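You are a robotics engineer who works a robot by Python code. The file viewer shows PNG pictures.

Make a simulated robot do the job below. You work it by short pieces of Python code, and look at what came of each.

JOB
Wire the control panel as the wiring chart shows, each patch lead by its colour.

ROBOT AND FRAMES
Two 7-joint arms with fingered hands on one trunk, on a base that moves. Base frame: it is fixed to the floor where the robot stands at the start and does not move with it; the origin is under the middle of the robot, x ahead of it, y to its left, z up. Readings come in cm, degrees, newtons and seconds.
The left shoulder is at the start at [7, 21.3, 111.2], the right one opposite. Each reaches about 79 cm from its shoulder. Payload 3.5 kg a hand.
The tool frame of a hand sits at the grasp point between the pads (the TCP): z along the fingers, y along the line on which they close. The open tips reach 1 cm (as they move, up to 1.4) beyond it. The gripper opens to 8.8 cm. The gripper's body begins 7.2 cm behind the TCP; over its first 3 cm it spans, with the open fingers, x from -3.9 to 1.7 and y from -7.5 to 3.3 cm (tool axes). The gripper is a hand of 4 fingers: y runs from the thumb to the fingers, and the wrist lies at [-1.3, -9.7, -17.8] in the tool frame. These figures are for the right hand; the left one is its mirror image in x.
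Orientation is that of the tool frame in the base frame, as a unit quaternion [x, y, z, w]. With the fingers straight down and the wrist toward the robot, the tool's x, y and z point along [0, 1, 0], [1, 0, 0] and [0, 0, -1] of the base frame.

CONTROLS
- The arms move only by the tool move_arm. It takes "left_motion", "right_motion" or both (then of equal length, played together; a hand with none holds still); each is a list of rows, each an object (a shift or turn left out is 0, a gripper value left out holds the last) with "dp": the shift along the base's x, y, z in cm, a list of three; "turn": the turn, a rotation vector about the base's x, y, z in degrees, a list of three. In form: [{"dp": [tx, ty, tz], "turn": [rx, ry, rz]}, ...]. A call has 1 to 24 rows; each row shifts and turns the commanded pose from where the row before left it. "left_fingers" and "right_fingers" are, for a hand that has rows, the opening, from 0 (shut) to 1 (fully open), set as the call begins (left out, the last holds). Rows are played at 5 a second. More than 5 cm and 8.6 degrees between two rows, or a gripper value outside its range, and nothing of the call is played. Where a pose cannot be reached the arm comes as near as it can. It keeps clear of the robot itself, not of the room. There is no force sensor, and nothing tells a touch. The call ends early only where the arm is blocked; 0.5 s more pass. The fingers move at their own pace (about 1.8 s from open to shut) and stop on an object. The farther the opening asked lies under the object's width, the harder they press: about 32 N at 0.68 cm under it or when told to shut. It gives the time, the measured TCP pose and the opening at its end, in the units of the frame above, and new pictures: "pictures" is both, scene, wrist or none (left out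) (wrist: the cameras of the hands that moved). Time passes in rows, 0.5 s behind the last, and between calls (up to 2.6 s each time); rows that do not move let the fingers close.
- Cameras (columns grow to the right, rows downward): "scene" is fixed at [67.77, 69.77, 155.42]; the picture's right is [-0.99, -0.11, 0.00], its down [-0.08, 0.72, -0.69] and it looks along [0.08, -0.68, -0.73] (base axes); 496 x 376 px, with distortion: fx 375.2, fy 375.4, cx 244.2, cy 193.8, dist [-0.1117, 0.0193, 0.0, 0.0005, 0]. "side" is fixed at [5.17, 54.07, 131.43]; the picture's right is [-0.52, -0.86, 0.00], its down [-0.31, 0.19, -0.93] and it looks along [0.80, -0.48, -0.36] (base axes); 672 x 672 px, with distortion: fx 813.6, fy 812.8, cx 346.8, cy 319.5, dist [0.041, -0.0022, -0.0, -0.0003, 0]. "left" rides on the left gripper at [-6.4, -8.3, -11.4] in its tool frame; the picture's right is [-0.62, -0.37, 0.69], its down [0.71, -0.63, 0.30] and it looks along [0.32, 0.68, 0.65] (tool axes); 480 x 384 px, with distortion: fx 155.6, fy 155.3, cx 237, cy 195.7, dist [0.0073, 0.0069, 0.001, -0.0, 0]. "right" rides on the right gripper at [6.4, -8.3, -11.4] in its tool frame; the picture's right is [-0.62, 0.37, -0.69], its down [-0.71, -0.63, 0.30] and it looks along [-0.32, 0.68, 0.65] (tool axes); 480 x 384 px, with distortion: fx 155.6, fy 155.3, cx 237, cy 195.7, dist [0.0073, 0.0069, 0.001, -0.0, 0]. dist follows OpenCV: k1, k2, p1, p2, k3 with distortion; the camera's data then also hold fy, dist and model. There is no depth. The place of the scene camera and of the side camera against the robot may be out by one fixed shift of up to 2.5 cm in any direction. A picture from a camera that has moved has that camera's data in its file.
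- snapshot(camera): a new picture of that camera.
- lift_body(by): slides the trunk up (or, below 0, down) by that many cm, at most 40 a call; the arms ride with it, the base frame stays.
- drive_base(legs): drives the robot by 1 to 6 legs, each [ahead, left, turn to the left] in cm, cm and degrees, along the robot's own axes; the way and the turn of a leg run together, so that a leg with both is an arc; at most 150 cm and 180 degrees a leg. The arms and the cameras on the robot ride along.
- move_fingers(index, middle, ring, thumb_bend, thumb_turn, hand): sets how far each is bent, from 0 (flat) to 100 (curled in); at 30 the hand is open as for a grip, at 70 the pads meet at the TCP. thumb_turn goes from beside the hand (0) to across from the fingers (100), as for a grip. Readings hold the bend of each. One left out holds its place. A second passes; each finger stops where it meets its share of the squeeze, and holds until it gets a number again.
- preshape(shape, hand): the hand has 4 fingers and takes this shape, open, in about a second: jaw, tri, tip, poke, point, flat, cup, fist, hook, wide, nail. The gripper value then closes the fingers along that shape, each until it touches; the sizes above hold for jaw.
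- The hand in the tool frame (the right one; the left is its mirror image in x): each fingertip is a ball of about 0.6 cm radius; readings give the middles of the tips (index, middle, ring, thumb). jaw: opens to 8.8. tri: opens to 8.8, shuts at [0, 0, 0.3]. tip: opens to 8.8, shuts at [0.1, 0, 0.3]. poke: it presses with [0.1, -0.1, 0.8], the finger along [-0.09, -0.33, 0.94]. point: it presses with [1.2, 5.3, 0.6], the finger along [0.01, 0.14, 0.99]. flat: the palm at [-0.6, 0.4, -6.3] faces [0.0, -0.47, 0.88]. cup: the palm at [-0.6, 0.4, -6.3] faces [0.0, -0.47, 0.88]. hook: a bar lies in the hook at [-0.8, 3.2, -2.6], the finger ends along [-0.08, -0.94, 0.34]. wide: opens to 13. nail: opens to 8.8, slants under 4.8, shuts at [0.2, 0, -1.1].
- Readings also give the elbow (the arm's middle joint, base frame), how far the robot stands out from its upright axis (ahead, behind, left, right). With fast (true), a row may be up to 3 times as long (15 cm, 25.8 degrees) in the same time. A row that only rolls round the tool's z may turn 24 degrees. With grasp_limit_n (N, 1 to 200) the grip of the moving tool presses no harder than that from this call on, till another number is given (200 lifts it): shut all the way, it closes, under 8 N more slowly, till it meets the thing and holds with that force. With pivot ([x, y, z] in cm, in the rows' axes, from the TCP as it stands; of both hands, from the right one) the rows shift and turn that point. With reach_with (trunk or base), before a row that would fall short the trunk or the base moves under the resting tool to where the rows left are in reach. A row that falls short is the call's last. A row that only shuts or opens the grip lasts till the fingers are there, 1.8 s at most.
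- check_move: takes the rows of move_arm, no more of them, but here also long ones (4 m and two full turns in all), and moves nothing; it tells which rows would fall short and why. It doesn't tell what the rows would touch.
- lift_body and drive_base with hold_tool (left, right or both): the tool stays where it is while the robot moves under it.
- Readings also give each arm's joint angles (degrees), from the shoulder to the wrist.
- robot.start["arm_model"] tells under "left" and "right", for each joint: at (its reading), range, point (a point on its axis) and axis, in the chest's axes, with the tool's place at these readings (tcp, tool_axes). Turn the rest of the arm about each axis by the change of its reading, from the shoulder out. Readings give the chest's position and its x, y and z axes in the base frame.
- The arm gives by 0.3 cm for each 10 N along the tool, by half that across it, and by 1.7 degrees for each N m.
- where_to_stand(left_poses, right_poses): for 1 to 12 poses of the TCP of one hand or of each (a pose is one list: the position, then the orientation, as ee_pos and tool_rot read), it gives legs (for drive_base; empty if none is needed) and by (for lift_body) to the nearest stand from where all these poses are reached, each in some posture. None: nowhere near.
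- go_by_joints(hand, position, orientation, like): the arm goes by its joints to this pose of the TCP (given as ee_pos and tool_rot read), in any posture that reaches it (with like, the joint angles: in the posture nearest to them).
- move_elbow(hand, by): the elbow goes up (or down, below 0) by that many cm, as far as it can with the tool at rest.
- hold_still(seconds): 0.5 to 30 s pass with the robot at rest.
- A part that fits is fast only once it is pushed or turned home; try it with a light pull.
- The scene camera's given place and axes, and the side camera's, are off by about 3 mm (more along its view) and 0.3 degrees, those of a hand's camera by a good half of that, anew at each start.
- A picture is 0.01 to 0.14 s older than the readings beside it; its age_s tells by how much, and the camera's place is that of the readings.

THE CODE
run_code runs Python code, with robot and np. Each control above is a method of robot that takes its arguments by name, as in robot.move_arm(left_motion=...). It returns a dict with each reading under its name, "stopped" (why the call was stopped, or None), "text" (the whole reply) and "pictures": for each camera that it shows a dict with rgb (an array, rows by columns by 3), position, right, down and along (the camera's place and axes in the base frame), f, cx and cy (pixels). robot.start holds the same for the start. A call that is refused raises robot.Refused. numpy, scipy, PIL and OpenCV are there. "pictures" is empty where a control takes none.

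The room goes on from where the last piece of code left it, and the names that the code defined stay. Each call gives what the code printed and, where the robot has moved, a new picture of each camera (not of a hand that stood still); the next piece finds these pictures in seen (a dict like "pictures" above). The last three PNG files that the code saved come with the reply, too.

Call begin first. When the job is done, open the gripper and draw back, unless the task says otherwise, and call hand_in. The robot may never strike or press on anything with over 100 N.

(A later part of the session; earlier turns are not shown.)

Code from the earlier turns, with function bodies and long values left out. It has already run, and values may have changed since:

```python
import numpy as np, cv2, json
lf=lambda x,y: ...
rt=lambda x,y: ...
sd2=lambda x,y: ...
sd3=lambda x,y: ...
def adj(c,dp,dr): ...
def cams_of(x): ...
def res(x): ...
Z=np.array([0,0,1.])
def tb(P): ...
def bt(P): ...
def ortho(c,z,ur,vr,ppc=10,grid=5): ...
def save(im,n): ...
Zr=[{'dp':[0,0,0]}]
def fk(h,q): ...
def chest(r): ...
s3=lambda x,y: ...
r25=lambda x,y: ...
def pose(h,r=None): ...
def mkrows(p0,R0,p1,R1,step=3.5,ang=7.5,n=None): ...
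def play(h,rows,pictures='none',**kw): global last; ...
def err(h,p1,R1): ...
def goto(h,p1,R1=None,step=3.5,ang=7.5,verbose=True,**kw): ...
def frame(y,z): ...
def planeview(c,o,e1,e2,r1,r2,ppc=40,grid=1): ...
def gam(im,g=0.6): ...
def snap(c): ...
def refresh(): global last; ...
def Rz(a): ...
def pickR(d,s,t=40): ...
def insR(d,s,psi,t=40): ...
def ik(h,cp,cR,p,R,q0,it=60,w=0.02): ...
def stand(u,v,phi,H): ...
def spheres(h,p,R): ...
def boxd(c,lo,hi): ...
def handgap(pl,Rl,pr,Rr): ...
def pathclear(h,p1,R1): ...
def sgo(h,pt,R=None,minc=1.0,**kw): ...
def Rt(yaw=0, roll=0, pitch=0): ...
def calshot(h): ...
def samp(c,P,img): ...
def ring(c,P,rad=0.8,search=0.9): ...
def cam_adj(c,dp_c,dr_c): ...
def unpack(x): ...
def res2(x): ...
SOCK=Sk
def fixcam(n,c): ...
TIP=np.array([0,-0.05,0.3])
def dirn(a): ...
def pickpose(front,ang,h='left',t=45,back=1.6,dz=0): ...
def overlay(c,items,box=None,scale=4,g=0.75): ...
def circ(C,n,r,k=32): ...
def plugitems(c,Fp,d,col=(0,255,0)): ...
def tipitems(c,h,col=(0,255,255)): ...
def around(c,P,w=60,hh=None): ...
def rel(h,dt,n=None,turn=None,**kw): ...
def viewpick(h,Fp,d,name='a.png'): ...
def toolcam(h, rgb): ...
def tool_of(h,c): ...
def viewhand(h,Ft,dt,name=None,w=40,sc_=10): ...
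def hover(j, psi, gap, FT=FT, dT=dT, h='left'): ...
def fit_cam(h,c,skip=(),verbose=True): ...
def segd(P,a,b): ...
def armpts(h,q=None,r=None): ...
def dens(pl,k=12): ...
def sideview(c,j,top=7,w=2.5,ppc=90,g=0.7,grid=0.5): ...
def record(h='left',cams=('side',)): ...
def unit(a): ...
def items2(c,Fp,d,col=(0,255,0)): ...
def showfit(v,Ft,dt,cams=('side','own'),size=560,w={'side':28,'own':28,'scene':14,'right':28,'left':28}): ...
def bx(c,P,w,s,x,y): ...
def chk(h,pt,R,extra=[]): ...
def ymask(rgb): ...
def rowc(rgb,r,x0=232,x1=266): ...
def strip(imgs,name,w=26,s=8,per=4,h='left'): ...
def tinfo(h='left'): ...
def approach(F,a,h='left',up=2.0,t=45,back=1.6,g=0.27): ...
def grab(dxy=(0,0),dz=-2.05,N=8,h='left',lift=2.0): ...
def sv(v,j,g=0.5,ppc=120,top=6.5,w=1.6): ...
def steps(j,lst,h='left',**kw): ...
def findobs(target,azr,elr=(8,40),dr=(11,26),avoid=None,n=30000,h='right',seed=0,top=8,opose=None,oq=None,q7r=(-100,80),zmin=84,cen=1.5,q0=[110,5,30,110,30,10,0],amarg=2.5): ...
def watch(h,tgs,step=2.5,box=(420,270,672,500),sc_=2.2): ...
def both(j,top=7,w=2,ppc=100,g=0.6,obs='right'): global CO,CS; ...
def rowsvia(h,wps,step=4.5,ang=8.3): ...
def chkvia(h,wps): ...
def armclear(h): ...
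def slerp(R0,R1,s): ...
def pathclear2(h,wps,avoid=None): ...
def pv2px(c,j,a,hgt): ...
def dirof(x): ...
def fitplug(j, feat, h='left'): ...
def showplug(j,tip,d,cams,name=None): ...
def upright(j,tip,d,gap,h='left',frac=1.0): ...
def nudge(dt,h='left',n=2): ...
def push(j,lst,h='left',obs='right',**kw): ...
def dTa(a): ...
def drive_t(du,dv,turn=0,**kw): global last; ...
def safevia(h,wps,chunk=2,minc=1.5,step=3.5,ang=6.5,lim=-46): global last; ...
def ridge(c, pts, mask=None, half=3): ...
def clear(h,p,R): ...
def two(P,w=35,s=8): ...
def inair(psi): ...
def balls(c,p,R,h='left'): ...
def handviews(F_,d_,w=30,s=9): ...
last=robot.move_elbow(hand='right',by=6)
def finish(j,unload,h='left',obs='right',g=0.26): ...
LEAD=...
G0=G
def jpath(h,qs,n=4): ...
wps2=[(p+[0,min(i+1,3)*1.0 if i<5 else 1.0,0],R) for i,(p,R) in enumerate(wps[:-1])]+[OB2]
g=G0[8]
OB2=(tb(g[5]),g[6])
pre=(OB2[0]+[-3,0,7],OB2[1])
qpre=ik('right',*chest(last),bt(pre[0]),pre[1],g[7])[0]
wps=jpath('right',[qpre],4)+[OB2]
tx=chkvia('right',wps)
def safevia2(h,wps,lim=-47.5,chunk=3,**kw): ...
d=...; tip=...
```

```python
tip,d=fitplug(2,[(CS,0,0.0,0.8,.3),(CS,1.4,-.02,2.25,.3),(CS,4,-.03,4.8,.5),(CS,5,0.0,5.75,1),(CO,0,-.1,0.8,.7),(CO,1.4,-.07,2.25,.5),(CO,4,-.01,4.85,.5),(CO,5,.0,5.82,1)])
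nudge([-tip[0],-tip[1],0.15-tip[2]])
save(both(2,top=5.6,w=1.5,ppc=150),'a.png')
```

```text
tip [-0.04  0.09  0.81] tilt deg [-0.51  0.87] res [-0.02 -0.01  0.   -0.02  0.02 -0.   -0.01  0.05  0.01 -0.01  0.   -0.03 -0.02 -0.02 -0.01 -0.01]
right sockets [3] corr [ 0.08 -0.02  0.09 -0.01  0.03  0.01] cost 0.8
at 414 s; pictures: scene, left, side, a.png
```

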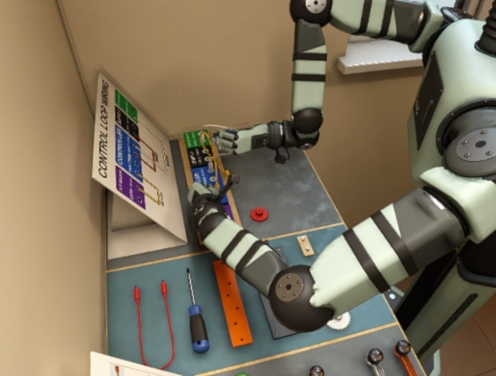

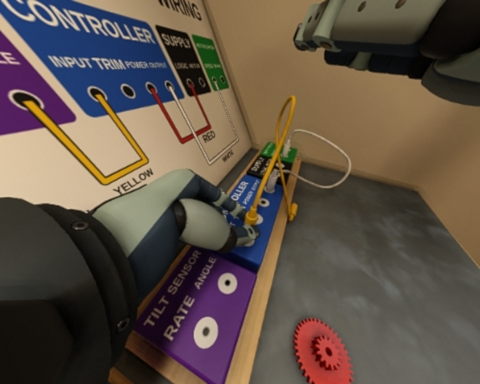

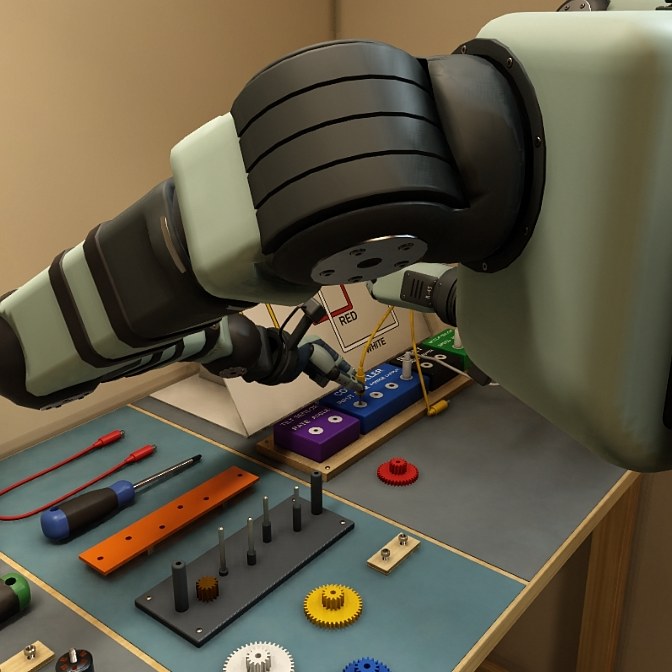

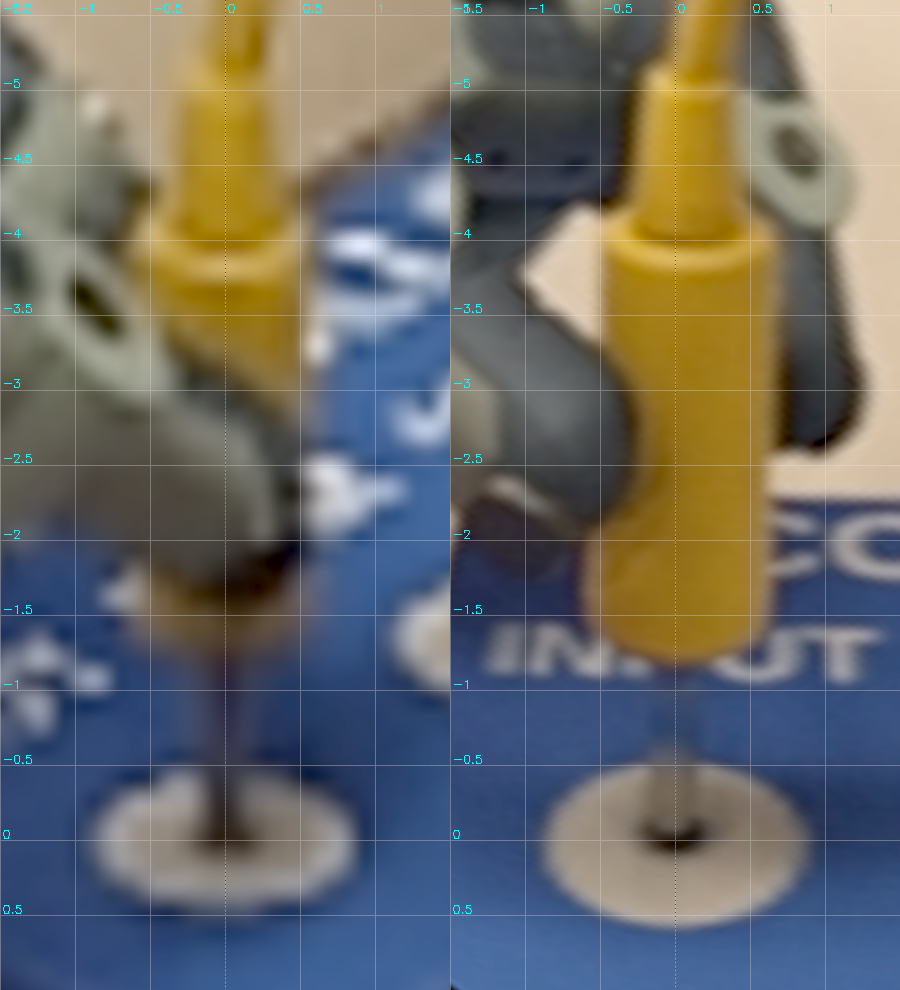

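```python
p,R=pose('left');print(clear('left',p-Z*1.1,R))
push(2,[-0.3,-0.35,-0.35])
```

```text
{'table': (4.7, 11), 'panel': (0.9, 11), 'wall': (31.0, 5), 'back': (21.6, 16), 'chart': (4.8, 12), 'posts': (7.7, 15)}
-0.3 [ 77.6  -24.62  86.74] (414.7, 0.58, [-0.13, 0.9, 0.43], [-0.07, -1.05, 0.26])
-0.35 [ 77.73 -24.51  86.54] (415.4, 0.59, [-0.13, 0.9, 0.43], [-0.07, -1.06, 0.33])
-0.35 [ 77.73 -24.7   86.31] (416.5, 0.42, [-0.13, 0.9, 0.43], [-0.06, -1.07, 0.24])
at 416 s; pictures: scene, left, side, a.png
```

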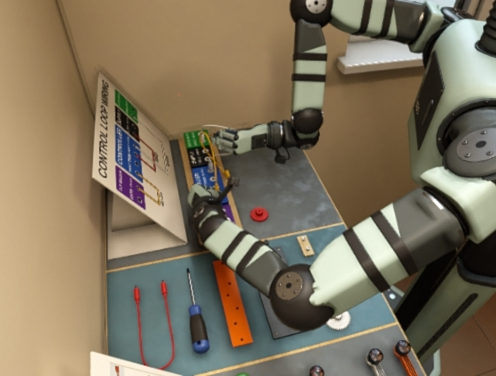

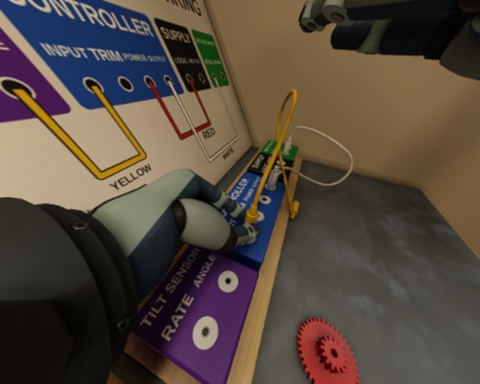

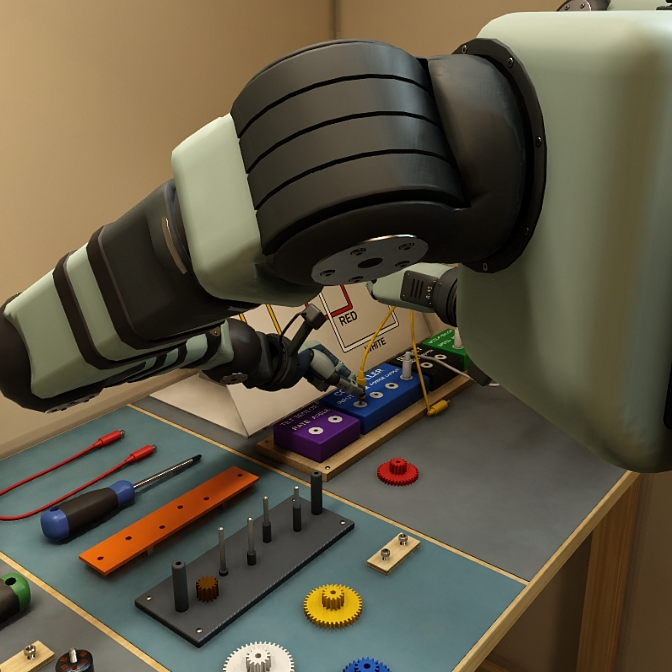

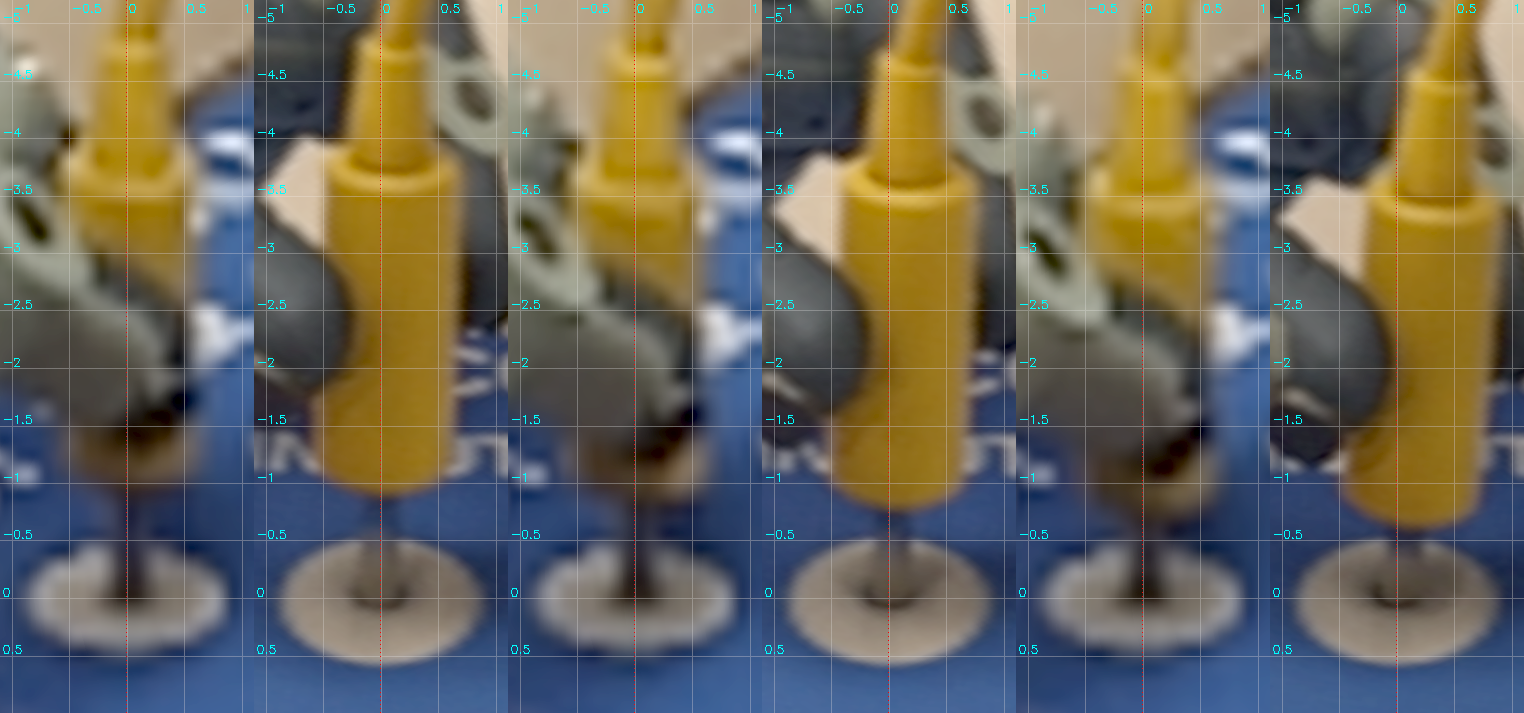

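```python
push(2,[[-0.03,0.12,0.05]])
save(np.hstack([overlay(c,[],around(c,SOCK[2]+bt([1.5,2,2.5]),w),s,g=.6) for c,w,s in((CO,100,4),(CS,50,8))]),'b.png')
```

```text
[-0.03, 0.12, 0.05] [ 77.62 -24.53  86.19] (417.4, 0.53, [-0.17, 0.74, 0.4], [-0.06, -1.07, 0.24])
at 417 s; pictures: scene, side, a.png, b.png
```

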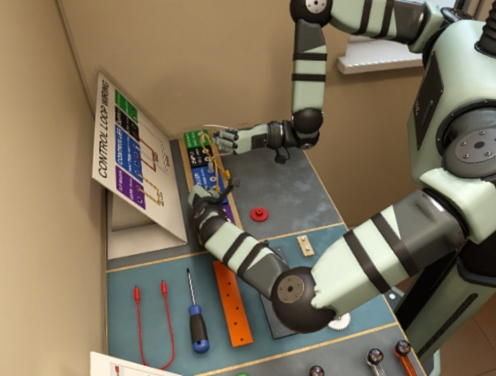

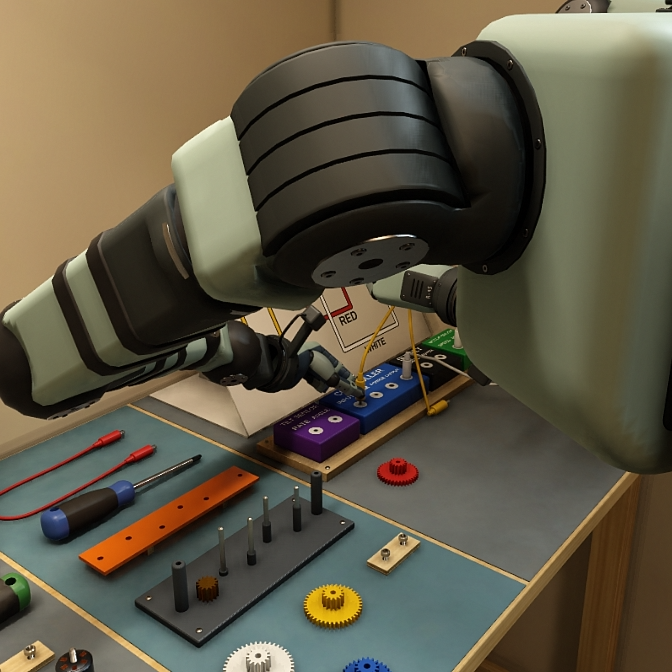

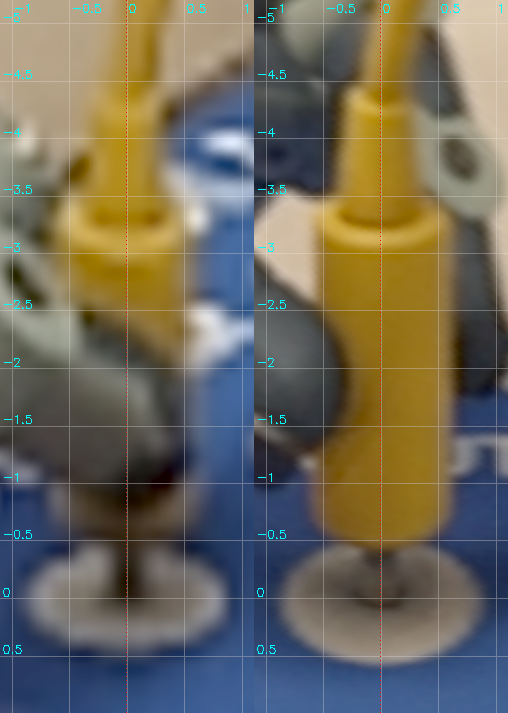

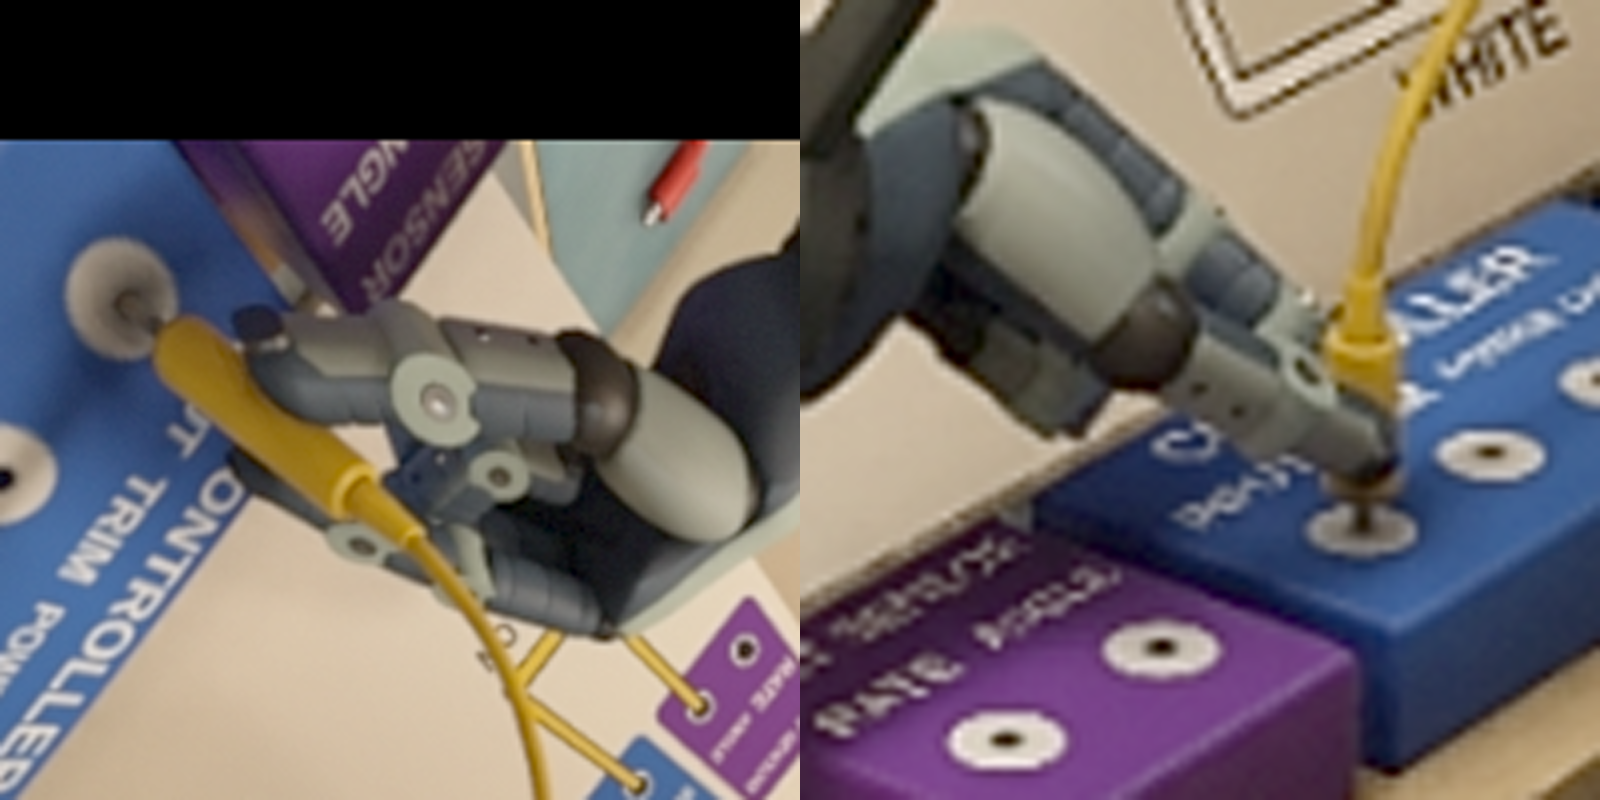

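```python
push(2,[[0,0.03,-0.3],[0.01,0.05,-0.25]])
```

```text
[0, 0.03, -0.3] [ 77.72 -24.54  86.02] (418.0, 0.54, [-0.17, 0.74, 0.4], [-0.06, -1.07, 0.24])
[0.01, 0.05, -0.25] [ 77.73 -24.42  85.95] (418.7, 0.54, [-0.17, 0.74, 0.4], [-0.03, -1.15, 0.17])
at 419 s; pictures: scene, side, a.png
```

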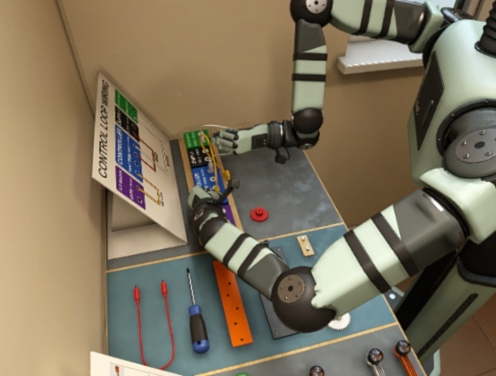

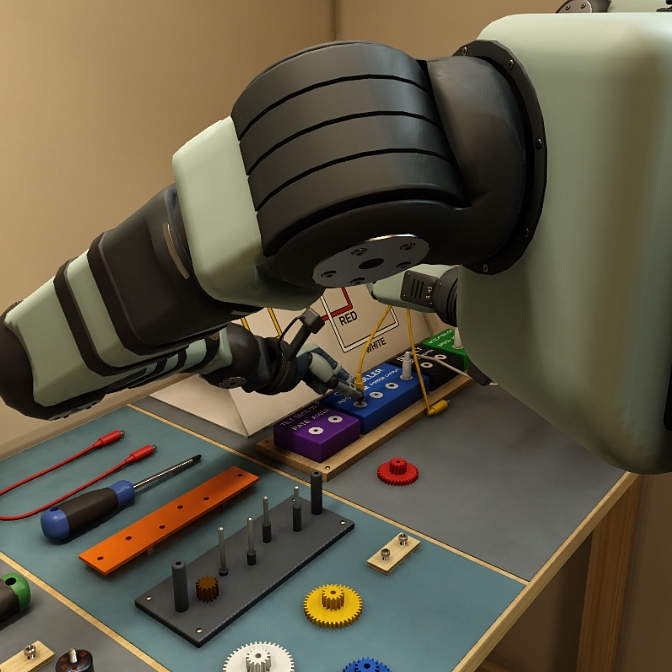

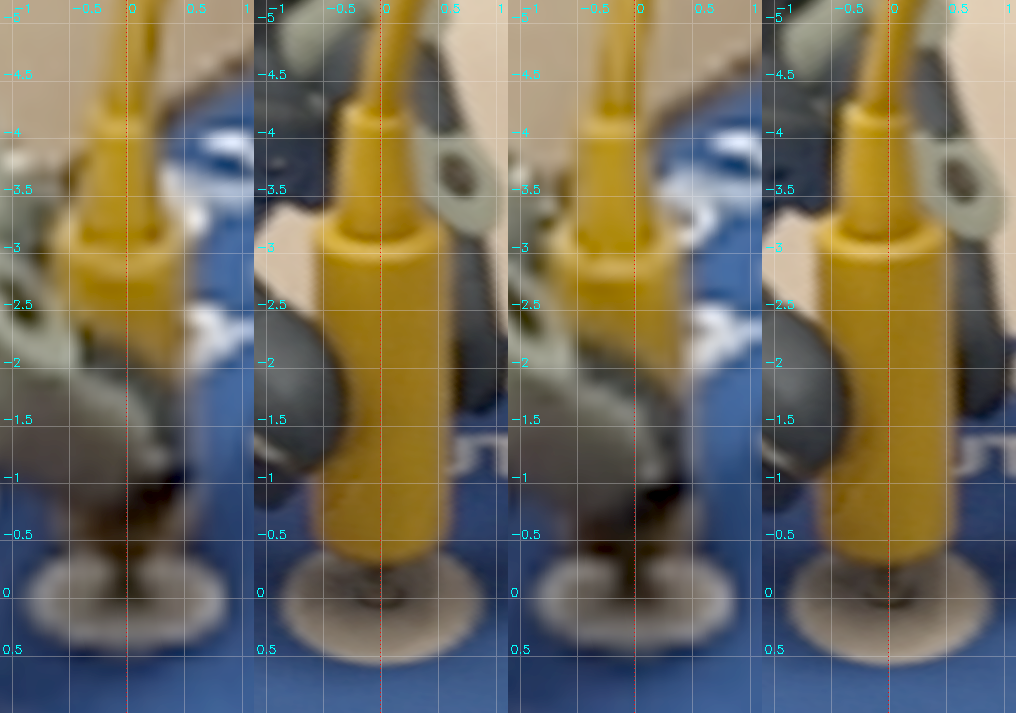

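```python
play('left',[{'dp':bt([0,-0.1,0.45]).tolist()}]+Zr*2)
play('left',Zr*4,left_fingers=0.24)
i0=both(2,top=5.2,w=1.6,ppc=100)
d35=dTa(36);F35=TIP+np.array([0,0.05,0])+1.9*d35
ph,Rh=hover(2,45,-0.83,F35,d35);print(ph,clear('left',bt(ph),Rh),pathclear('left',bt(ph),Rh))
save(i0,'a.png')
```

```text
right sockets [3] corr [ 0.08 -0.01  0.09 -0.01  0.03  0.01] cost 0.8
[ 77.38 -24.6   86.6 ] {'table': (5.7, 0), 'panel': (1.9, 0), 'wall': (30.9, 5), 'back': (23.1, 12), 'chart': (7.0, 12), 'posts': (9.8, 15)} {'table': 4.9, 'panel': 1.0, 'wall': 30.9, 'back': 21.5, 'chart': 4.9, 'posts': 7.8, 'other': np.float64(1.8)}
at 421 s; pictures: scene, left, side, a.png
```

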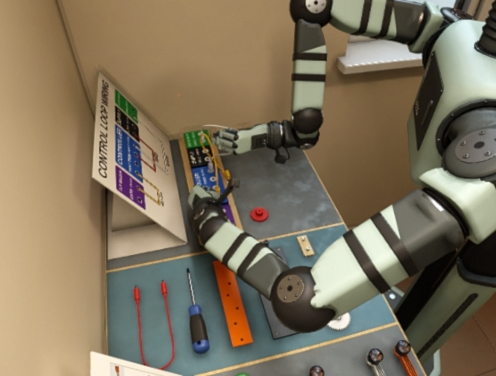

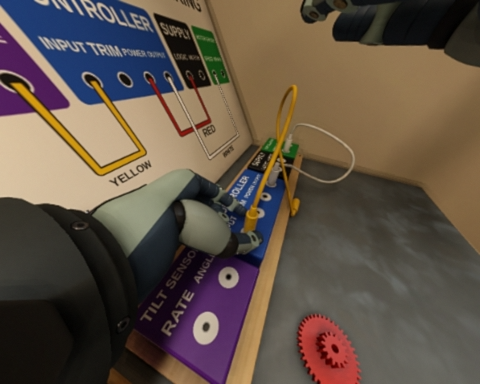

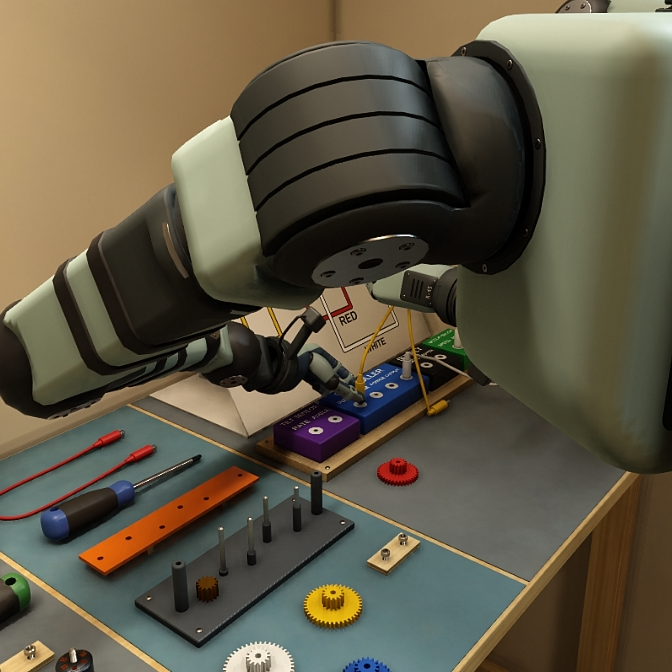

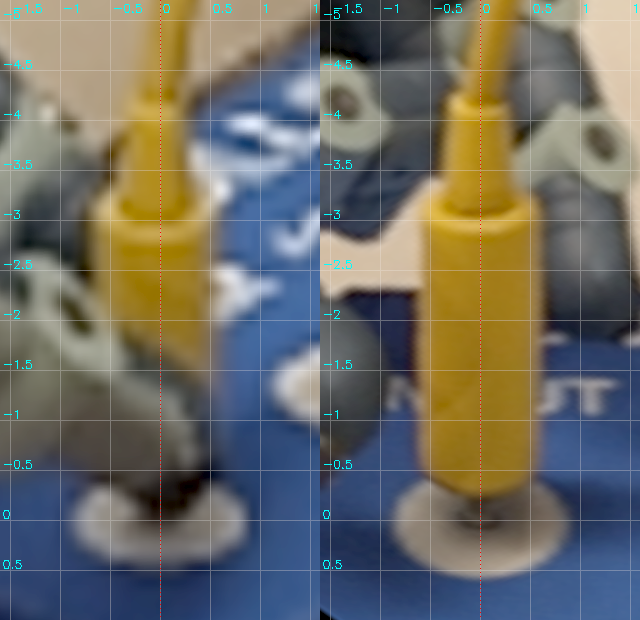

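```python
nudge([0,-2.5,0],'right')
print(pathclear('left',bt(ph),Rh))
sgo('left',ph,Rh,minc=0.7,step=1,ang=5);refresh()
cl=fit_cam('left',snap('left'),skip=(2,5,8));p,R=tool_of('left',cl);print('cam',tb(p),'want',ph)
i0=both(2,top=5.2,w=2.2,ppc=100)
i1=overlay(cl,items2(cl,SOCK[2]+0.57*Z,-Z)+balls(cl,p,R),around(cl,SOCK[2]+2*Z,31),10,g=.65)
save(np.hstack([i0,i1]),'a.png');print(tinfo())
```

```text
{'table': 4.9, 'panel': 1.0, 'wall': 30.9, 'back': 21.6, 'chart': 4.9, 'posts': 7.8, 'other': np.float64(4.4)}
left at [ 77.5  -24.42  86.58] err [-0.12 -0.18  0.02] [ 0.24 -0.06 -0.33] q [57.7, 35.1, 99.9, 88.8, 27.7, 13.0, -62.5] elbow [ 73.77  17.7  109.18] gap 2.17
left sockets [0, 1, 3, 4, 7] corr [ 0.04 -0.06  0.   -0.    0.03  0.04] cost 0.7
cam [ 77.4  -24.35  86.7 ] want [ 77.38 -24.6   86.6 ]
right sockets [3] corr [ 0.07  0.01  0.09 -0.02  0.03  0.01] cost 0.8
(424.0, 2.17, [-0.01, 1.75, 0.38], [0.04, -1.75, 0.15])
at 424 s; pictures: scene, right, left, side, a.png
```

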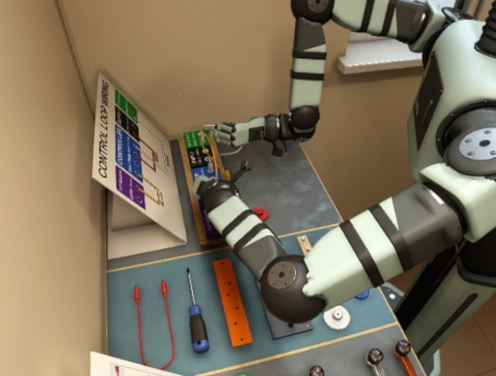

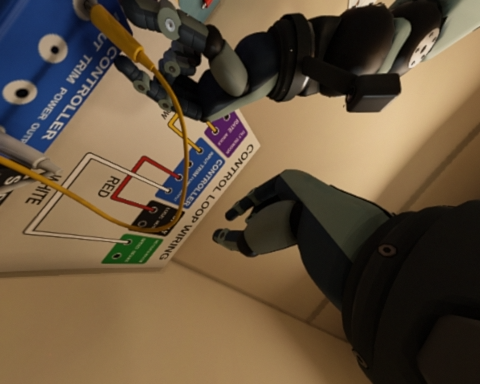

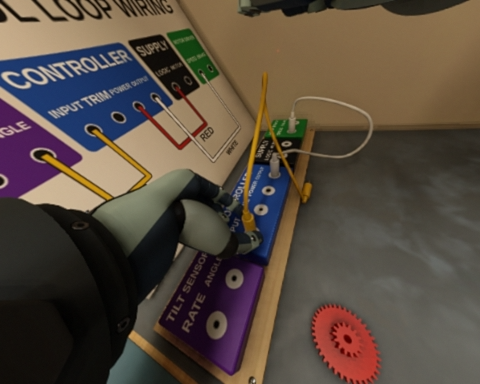

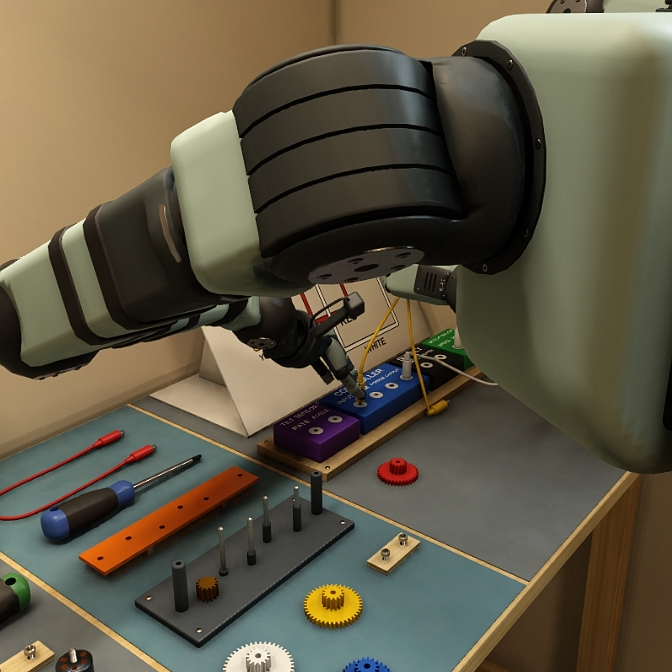

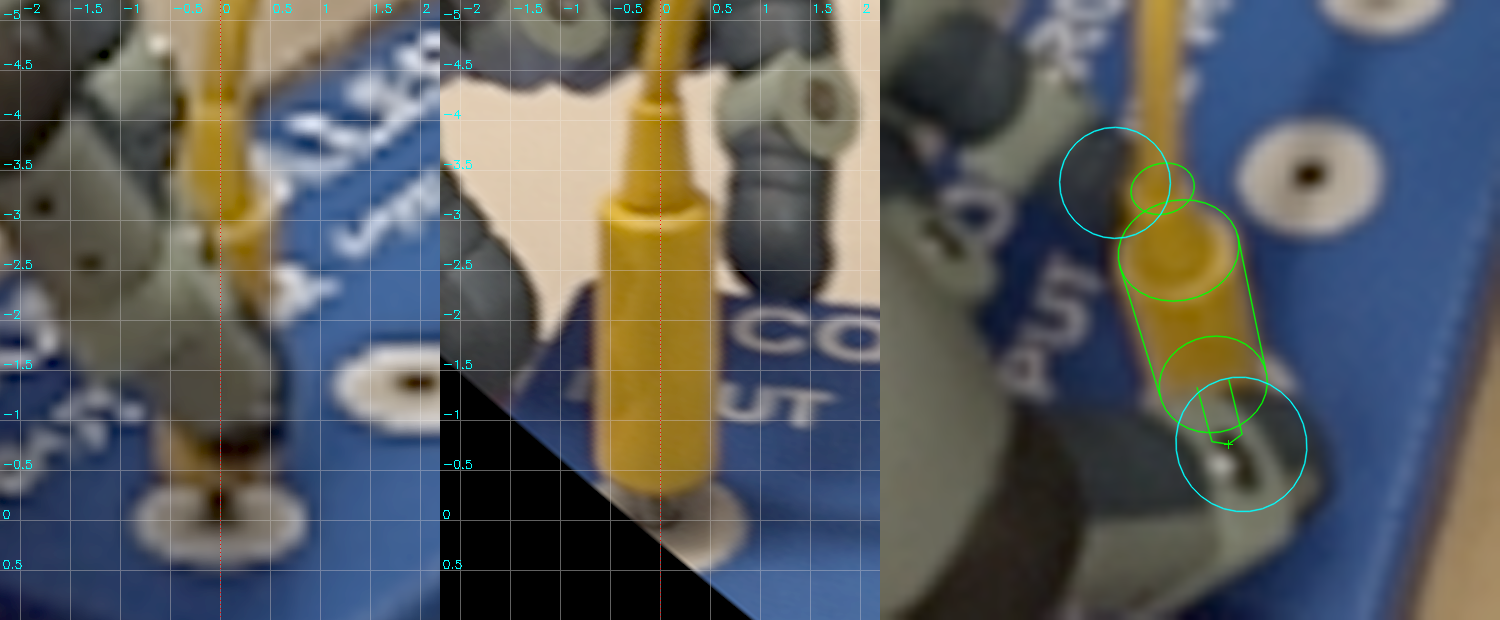

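```python
nudge([0.0,-0.2,-0.1],n=1);nudge([0,0.8,0],'right',n=1)
play('left',Zr*5,left_fingers=0,grasp_limit_n=18);print(tinfo())
push(2,[[0,0,0],[0,0.02,-0.3],[0.02,0.04,-0.35]])
```

```text
(427.2, 0.56, [-0.11, 0.82, 0.49], [0.02, -1.13, 0.19])
[0, 0, 0] [ 77.44 -24.62  86.54] (427.9, 0.57, [-0.11, 0.82, 0.49], [0.02, -1.13, 0.19])
[0, 0.02, -0.3] [ 77.35 -24.57  86.29] (429.0, 0.48, [-0.29, 0.92, 0.4], [0.04, -1.04, 0.18])
[0.02, 0.04, -0.35] [ 77.26 -24.61  86.35] (430.0, 0.38, [-0.22, 0.8, 0.4], [-0.13, -1.07, 0.19])
at 430 s; pictures: scene, right, left, side, a.png
```

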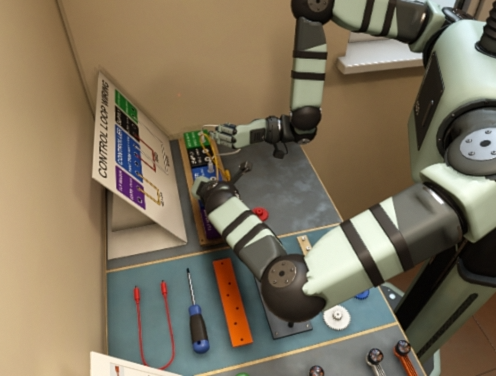

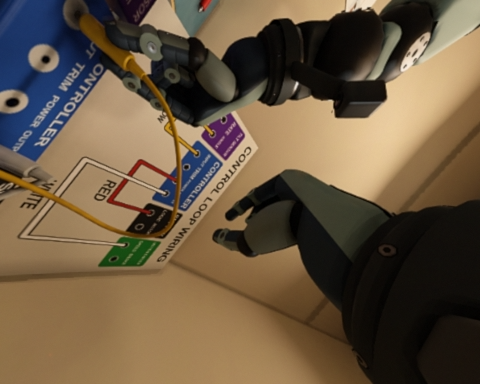

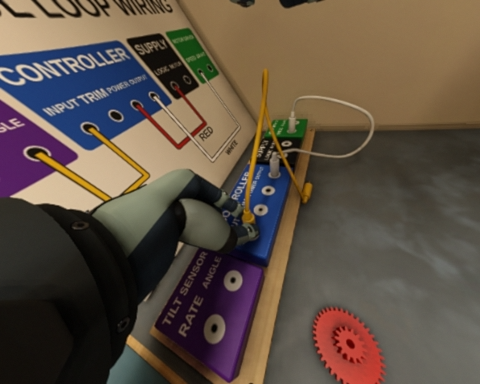

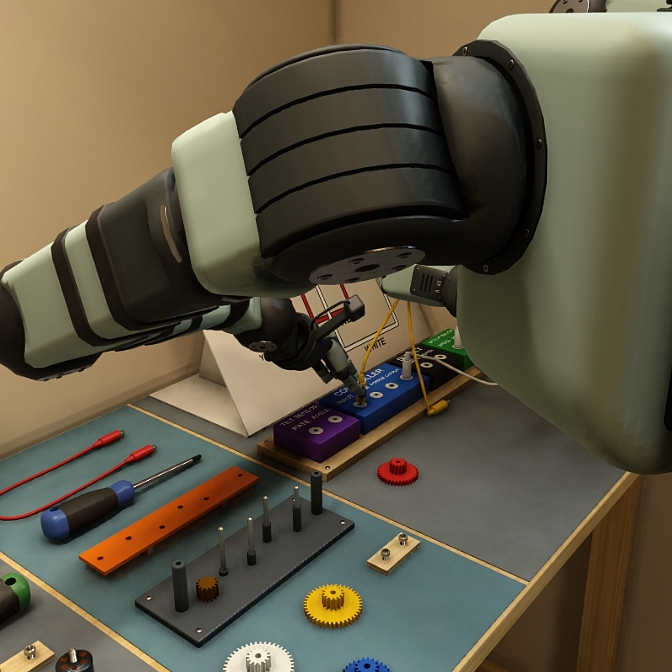

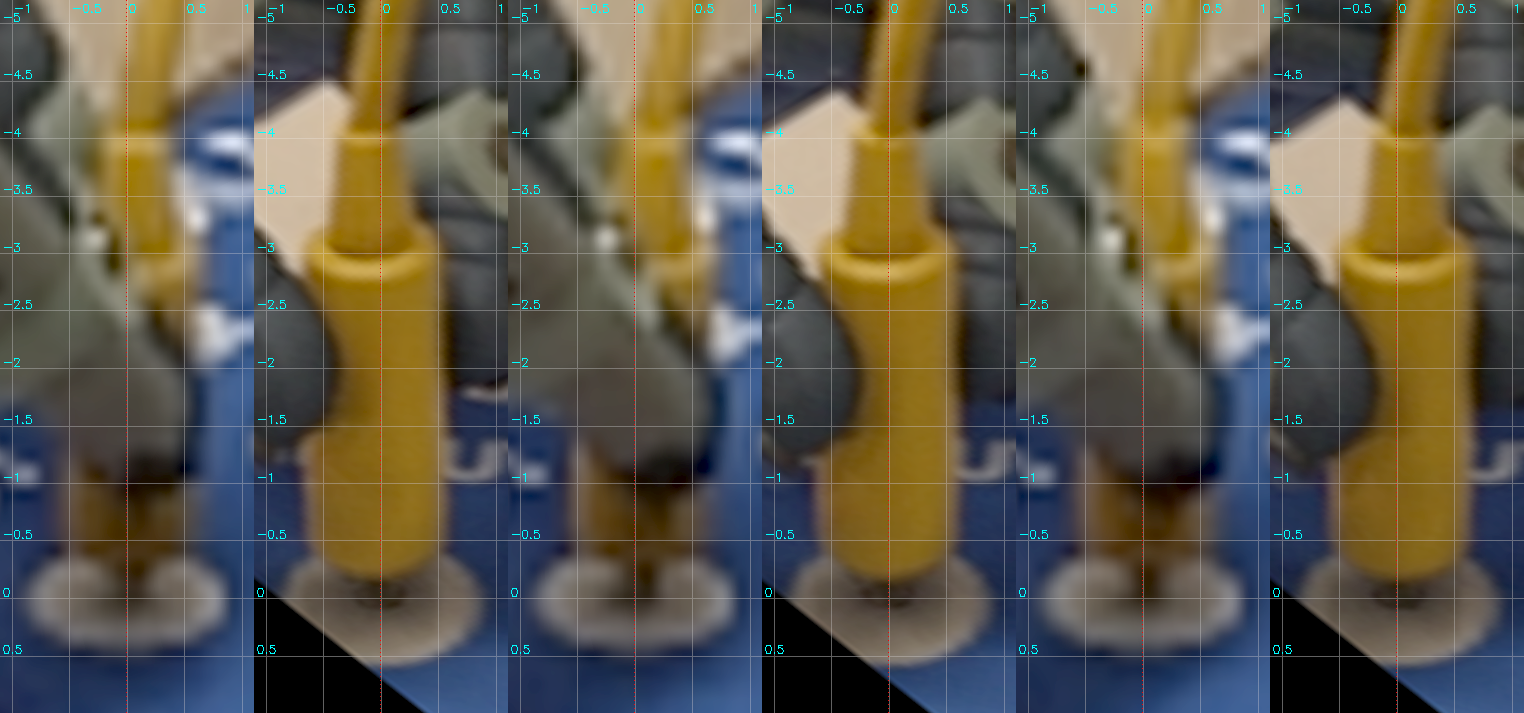

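```python
play('left',[{'dp':bt([0.13,0.06,0]).tolist()}]+Zr*2,left_fingers=0,grasp_limit_n=24);print(tinfo())
push(2,[[0.04,0.05,-0.3],[0.04,0.05,-0.3]])
```

```text
(430.7, 0.33, [-0.14, 0.78, 0.44], [-0.13, -1.07, 0.19])
[0.04, 0.05, -0.3] [ 77.5  -24.68  86.3 ] (431.4, 0.33, [-0.14, 0.78, 0.44], [-0.15, -0.87, 0.22])
[0.04, 0.05, -0.3] [ 77.65 -24.7   86.17] (432.1, 0.34, [-0.14, 0.78, 0.44], [-0.15, -0.92, 0.14])
at 432 s; pictures: scene, side, a.png
```

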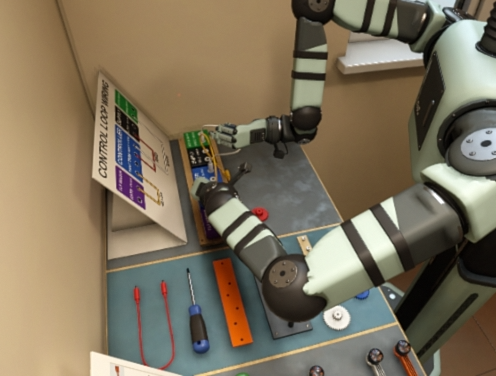

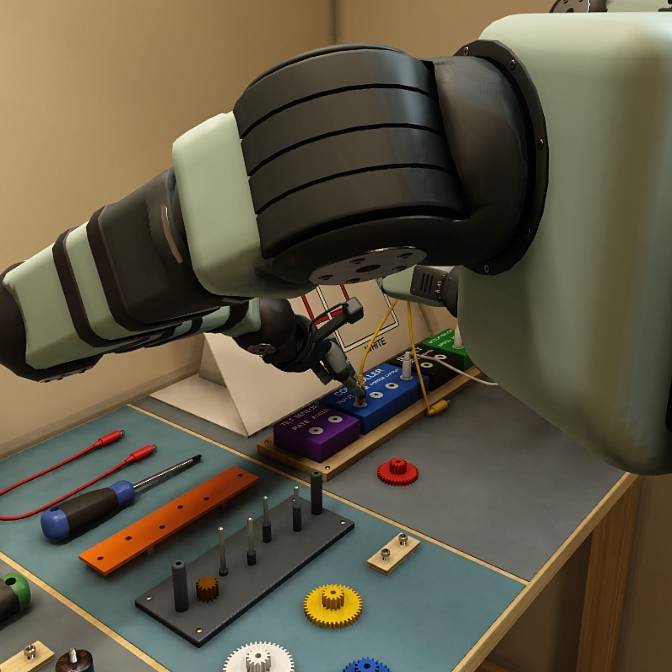

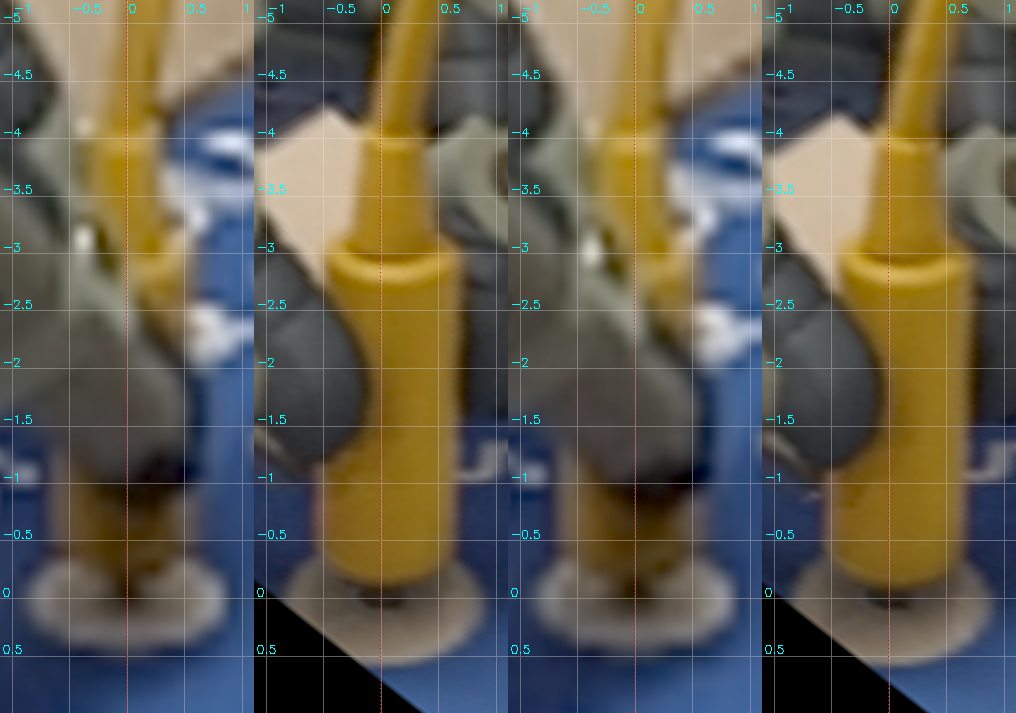

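```python
push(2,[[-0.04,0.2,-0.05],[0.02,0.08,-0.25]])
```

```text
[-0.04, 0.2, -0.05] [ 77.62 -24.57  86.03] (433.1, 0.37, [-0.14, 0.78, 0.44], [-0.15, -0.92, 0.14])
[0.02, 0.08, -0.25] [ 77.59 -24.5   85.81] (433.8, 0.36, [-0.14, 0.78, 0.44], [-0.04, -1.03, 0.23])
at 434 s; pictures: scene, left, side, a.png
```

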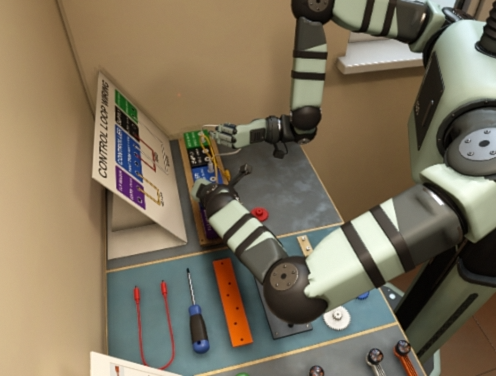

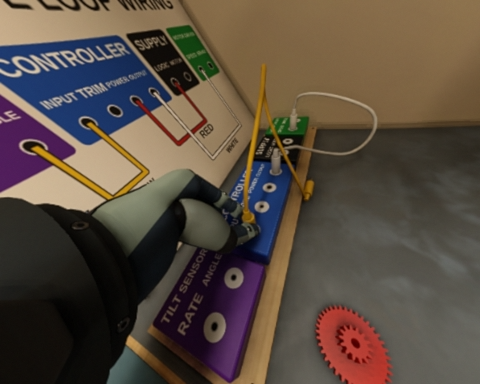

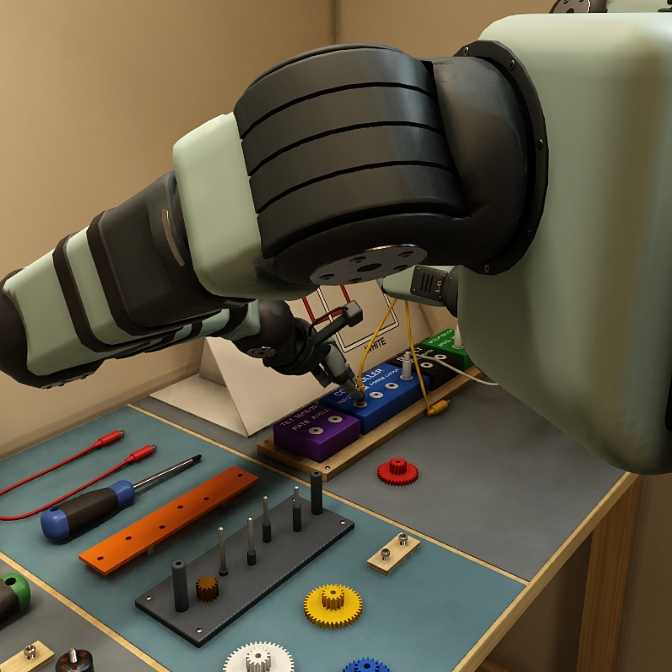

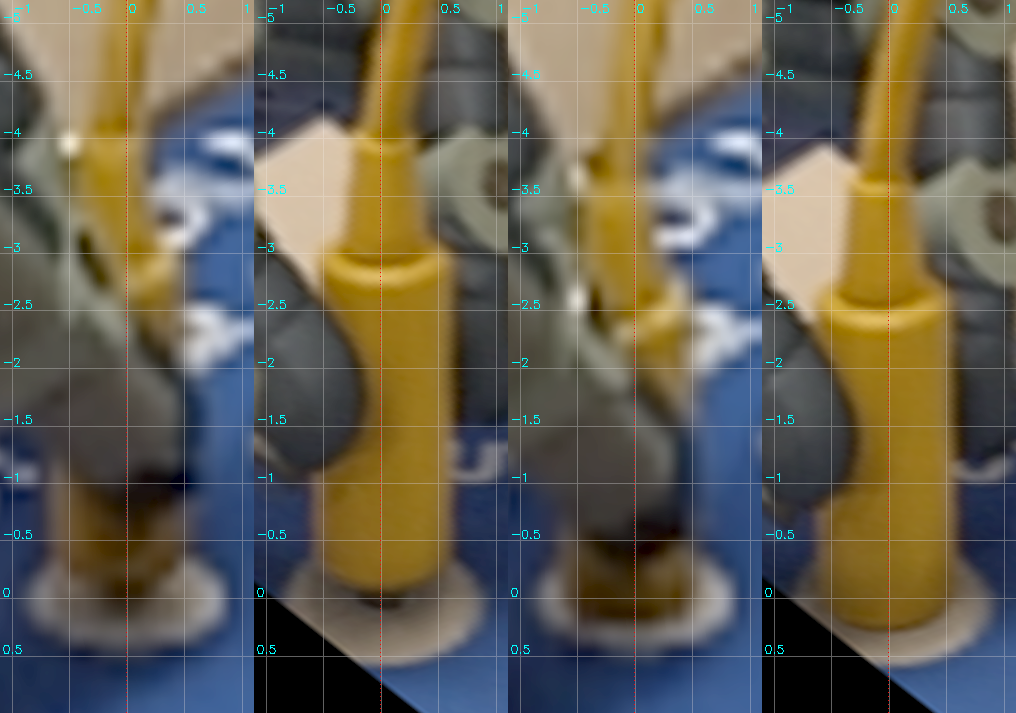

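```python
push(2,[[-0.18,-0.42,0.9]],left_fingers=0,grasp_limit_n=16)
finish(2,[0,0,0.3])
```

```text
[-0.18, -0.42, 0.9] [ 77.31 -24.6   85.94] (434.9, 0.41, [-0.27, 0.8, 0.37], [0.14, -1.09, 0.27])
[0, 0, 0.3] [ 77.44 -24.74  86.1 ] (435.9, 0.37, [-0.09, 0.86, 0.47], [0.14, -1.09, 0.27])
[0, 0, 0.3] [ 77.38 -24.74  86.08] (436.5, 0.39, [-0.09, 0.86, 0.47], [0.18, -1.05, 0.15])
right sockets [3] corr [ 0.05 -0.    0.05 -0.01  0.02  0.01] cost 0.3
at 439 s; pictures: scene, left, side, a.png, b.png
```

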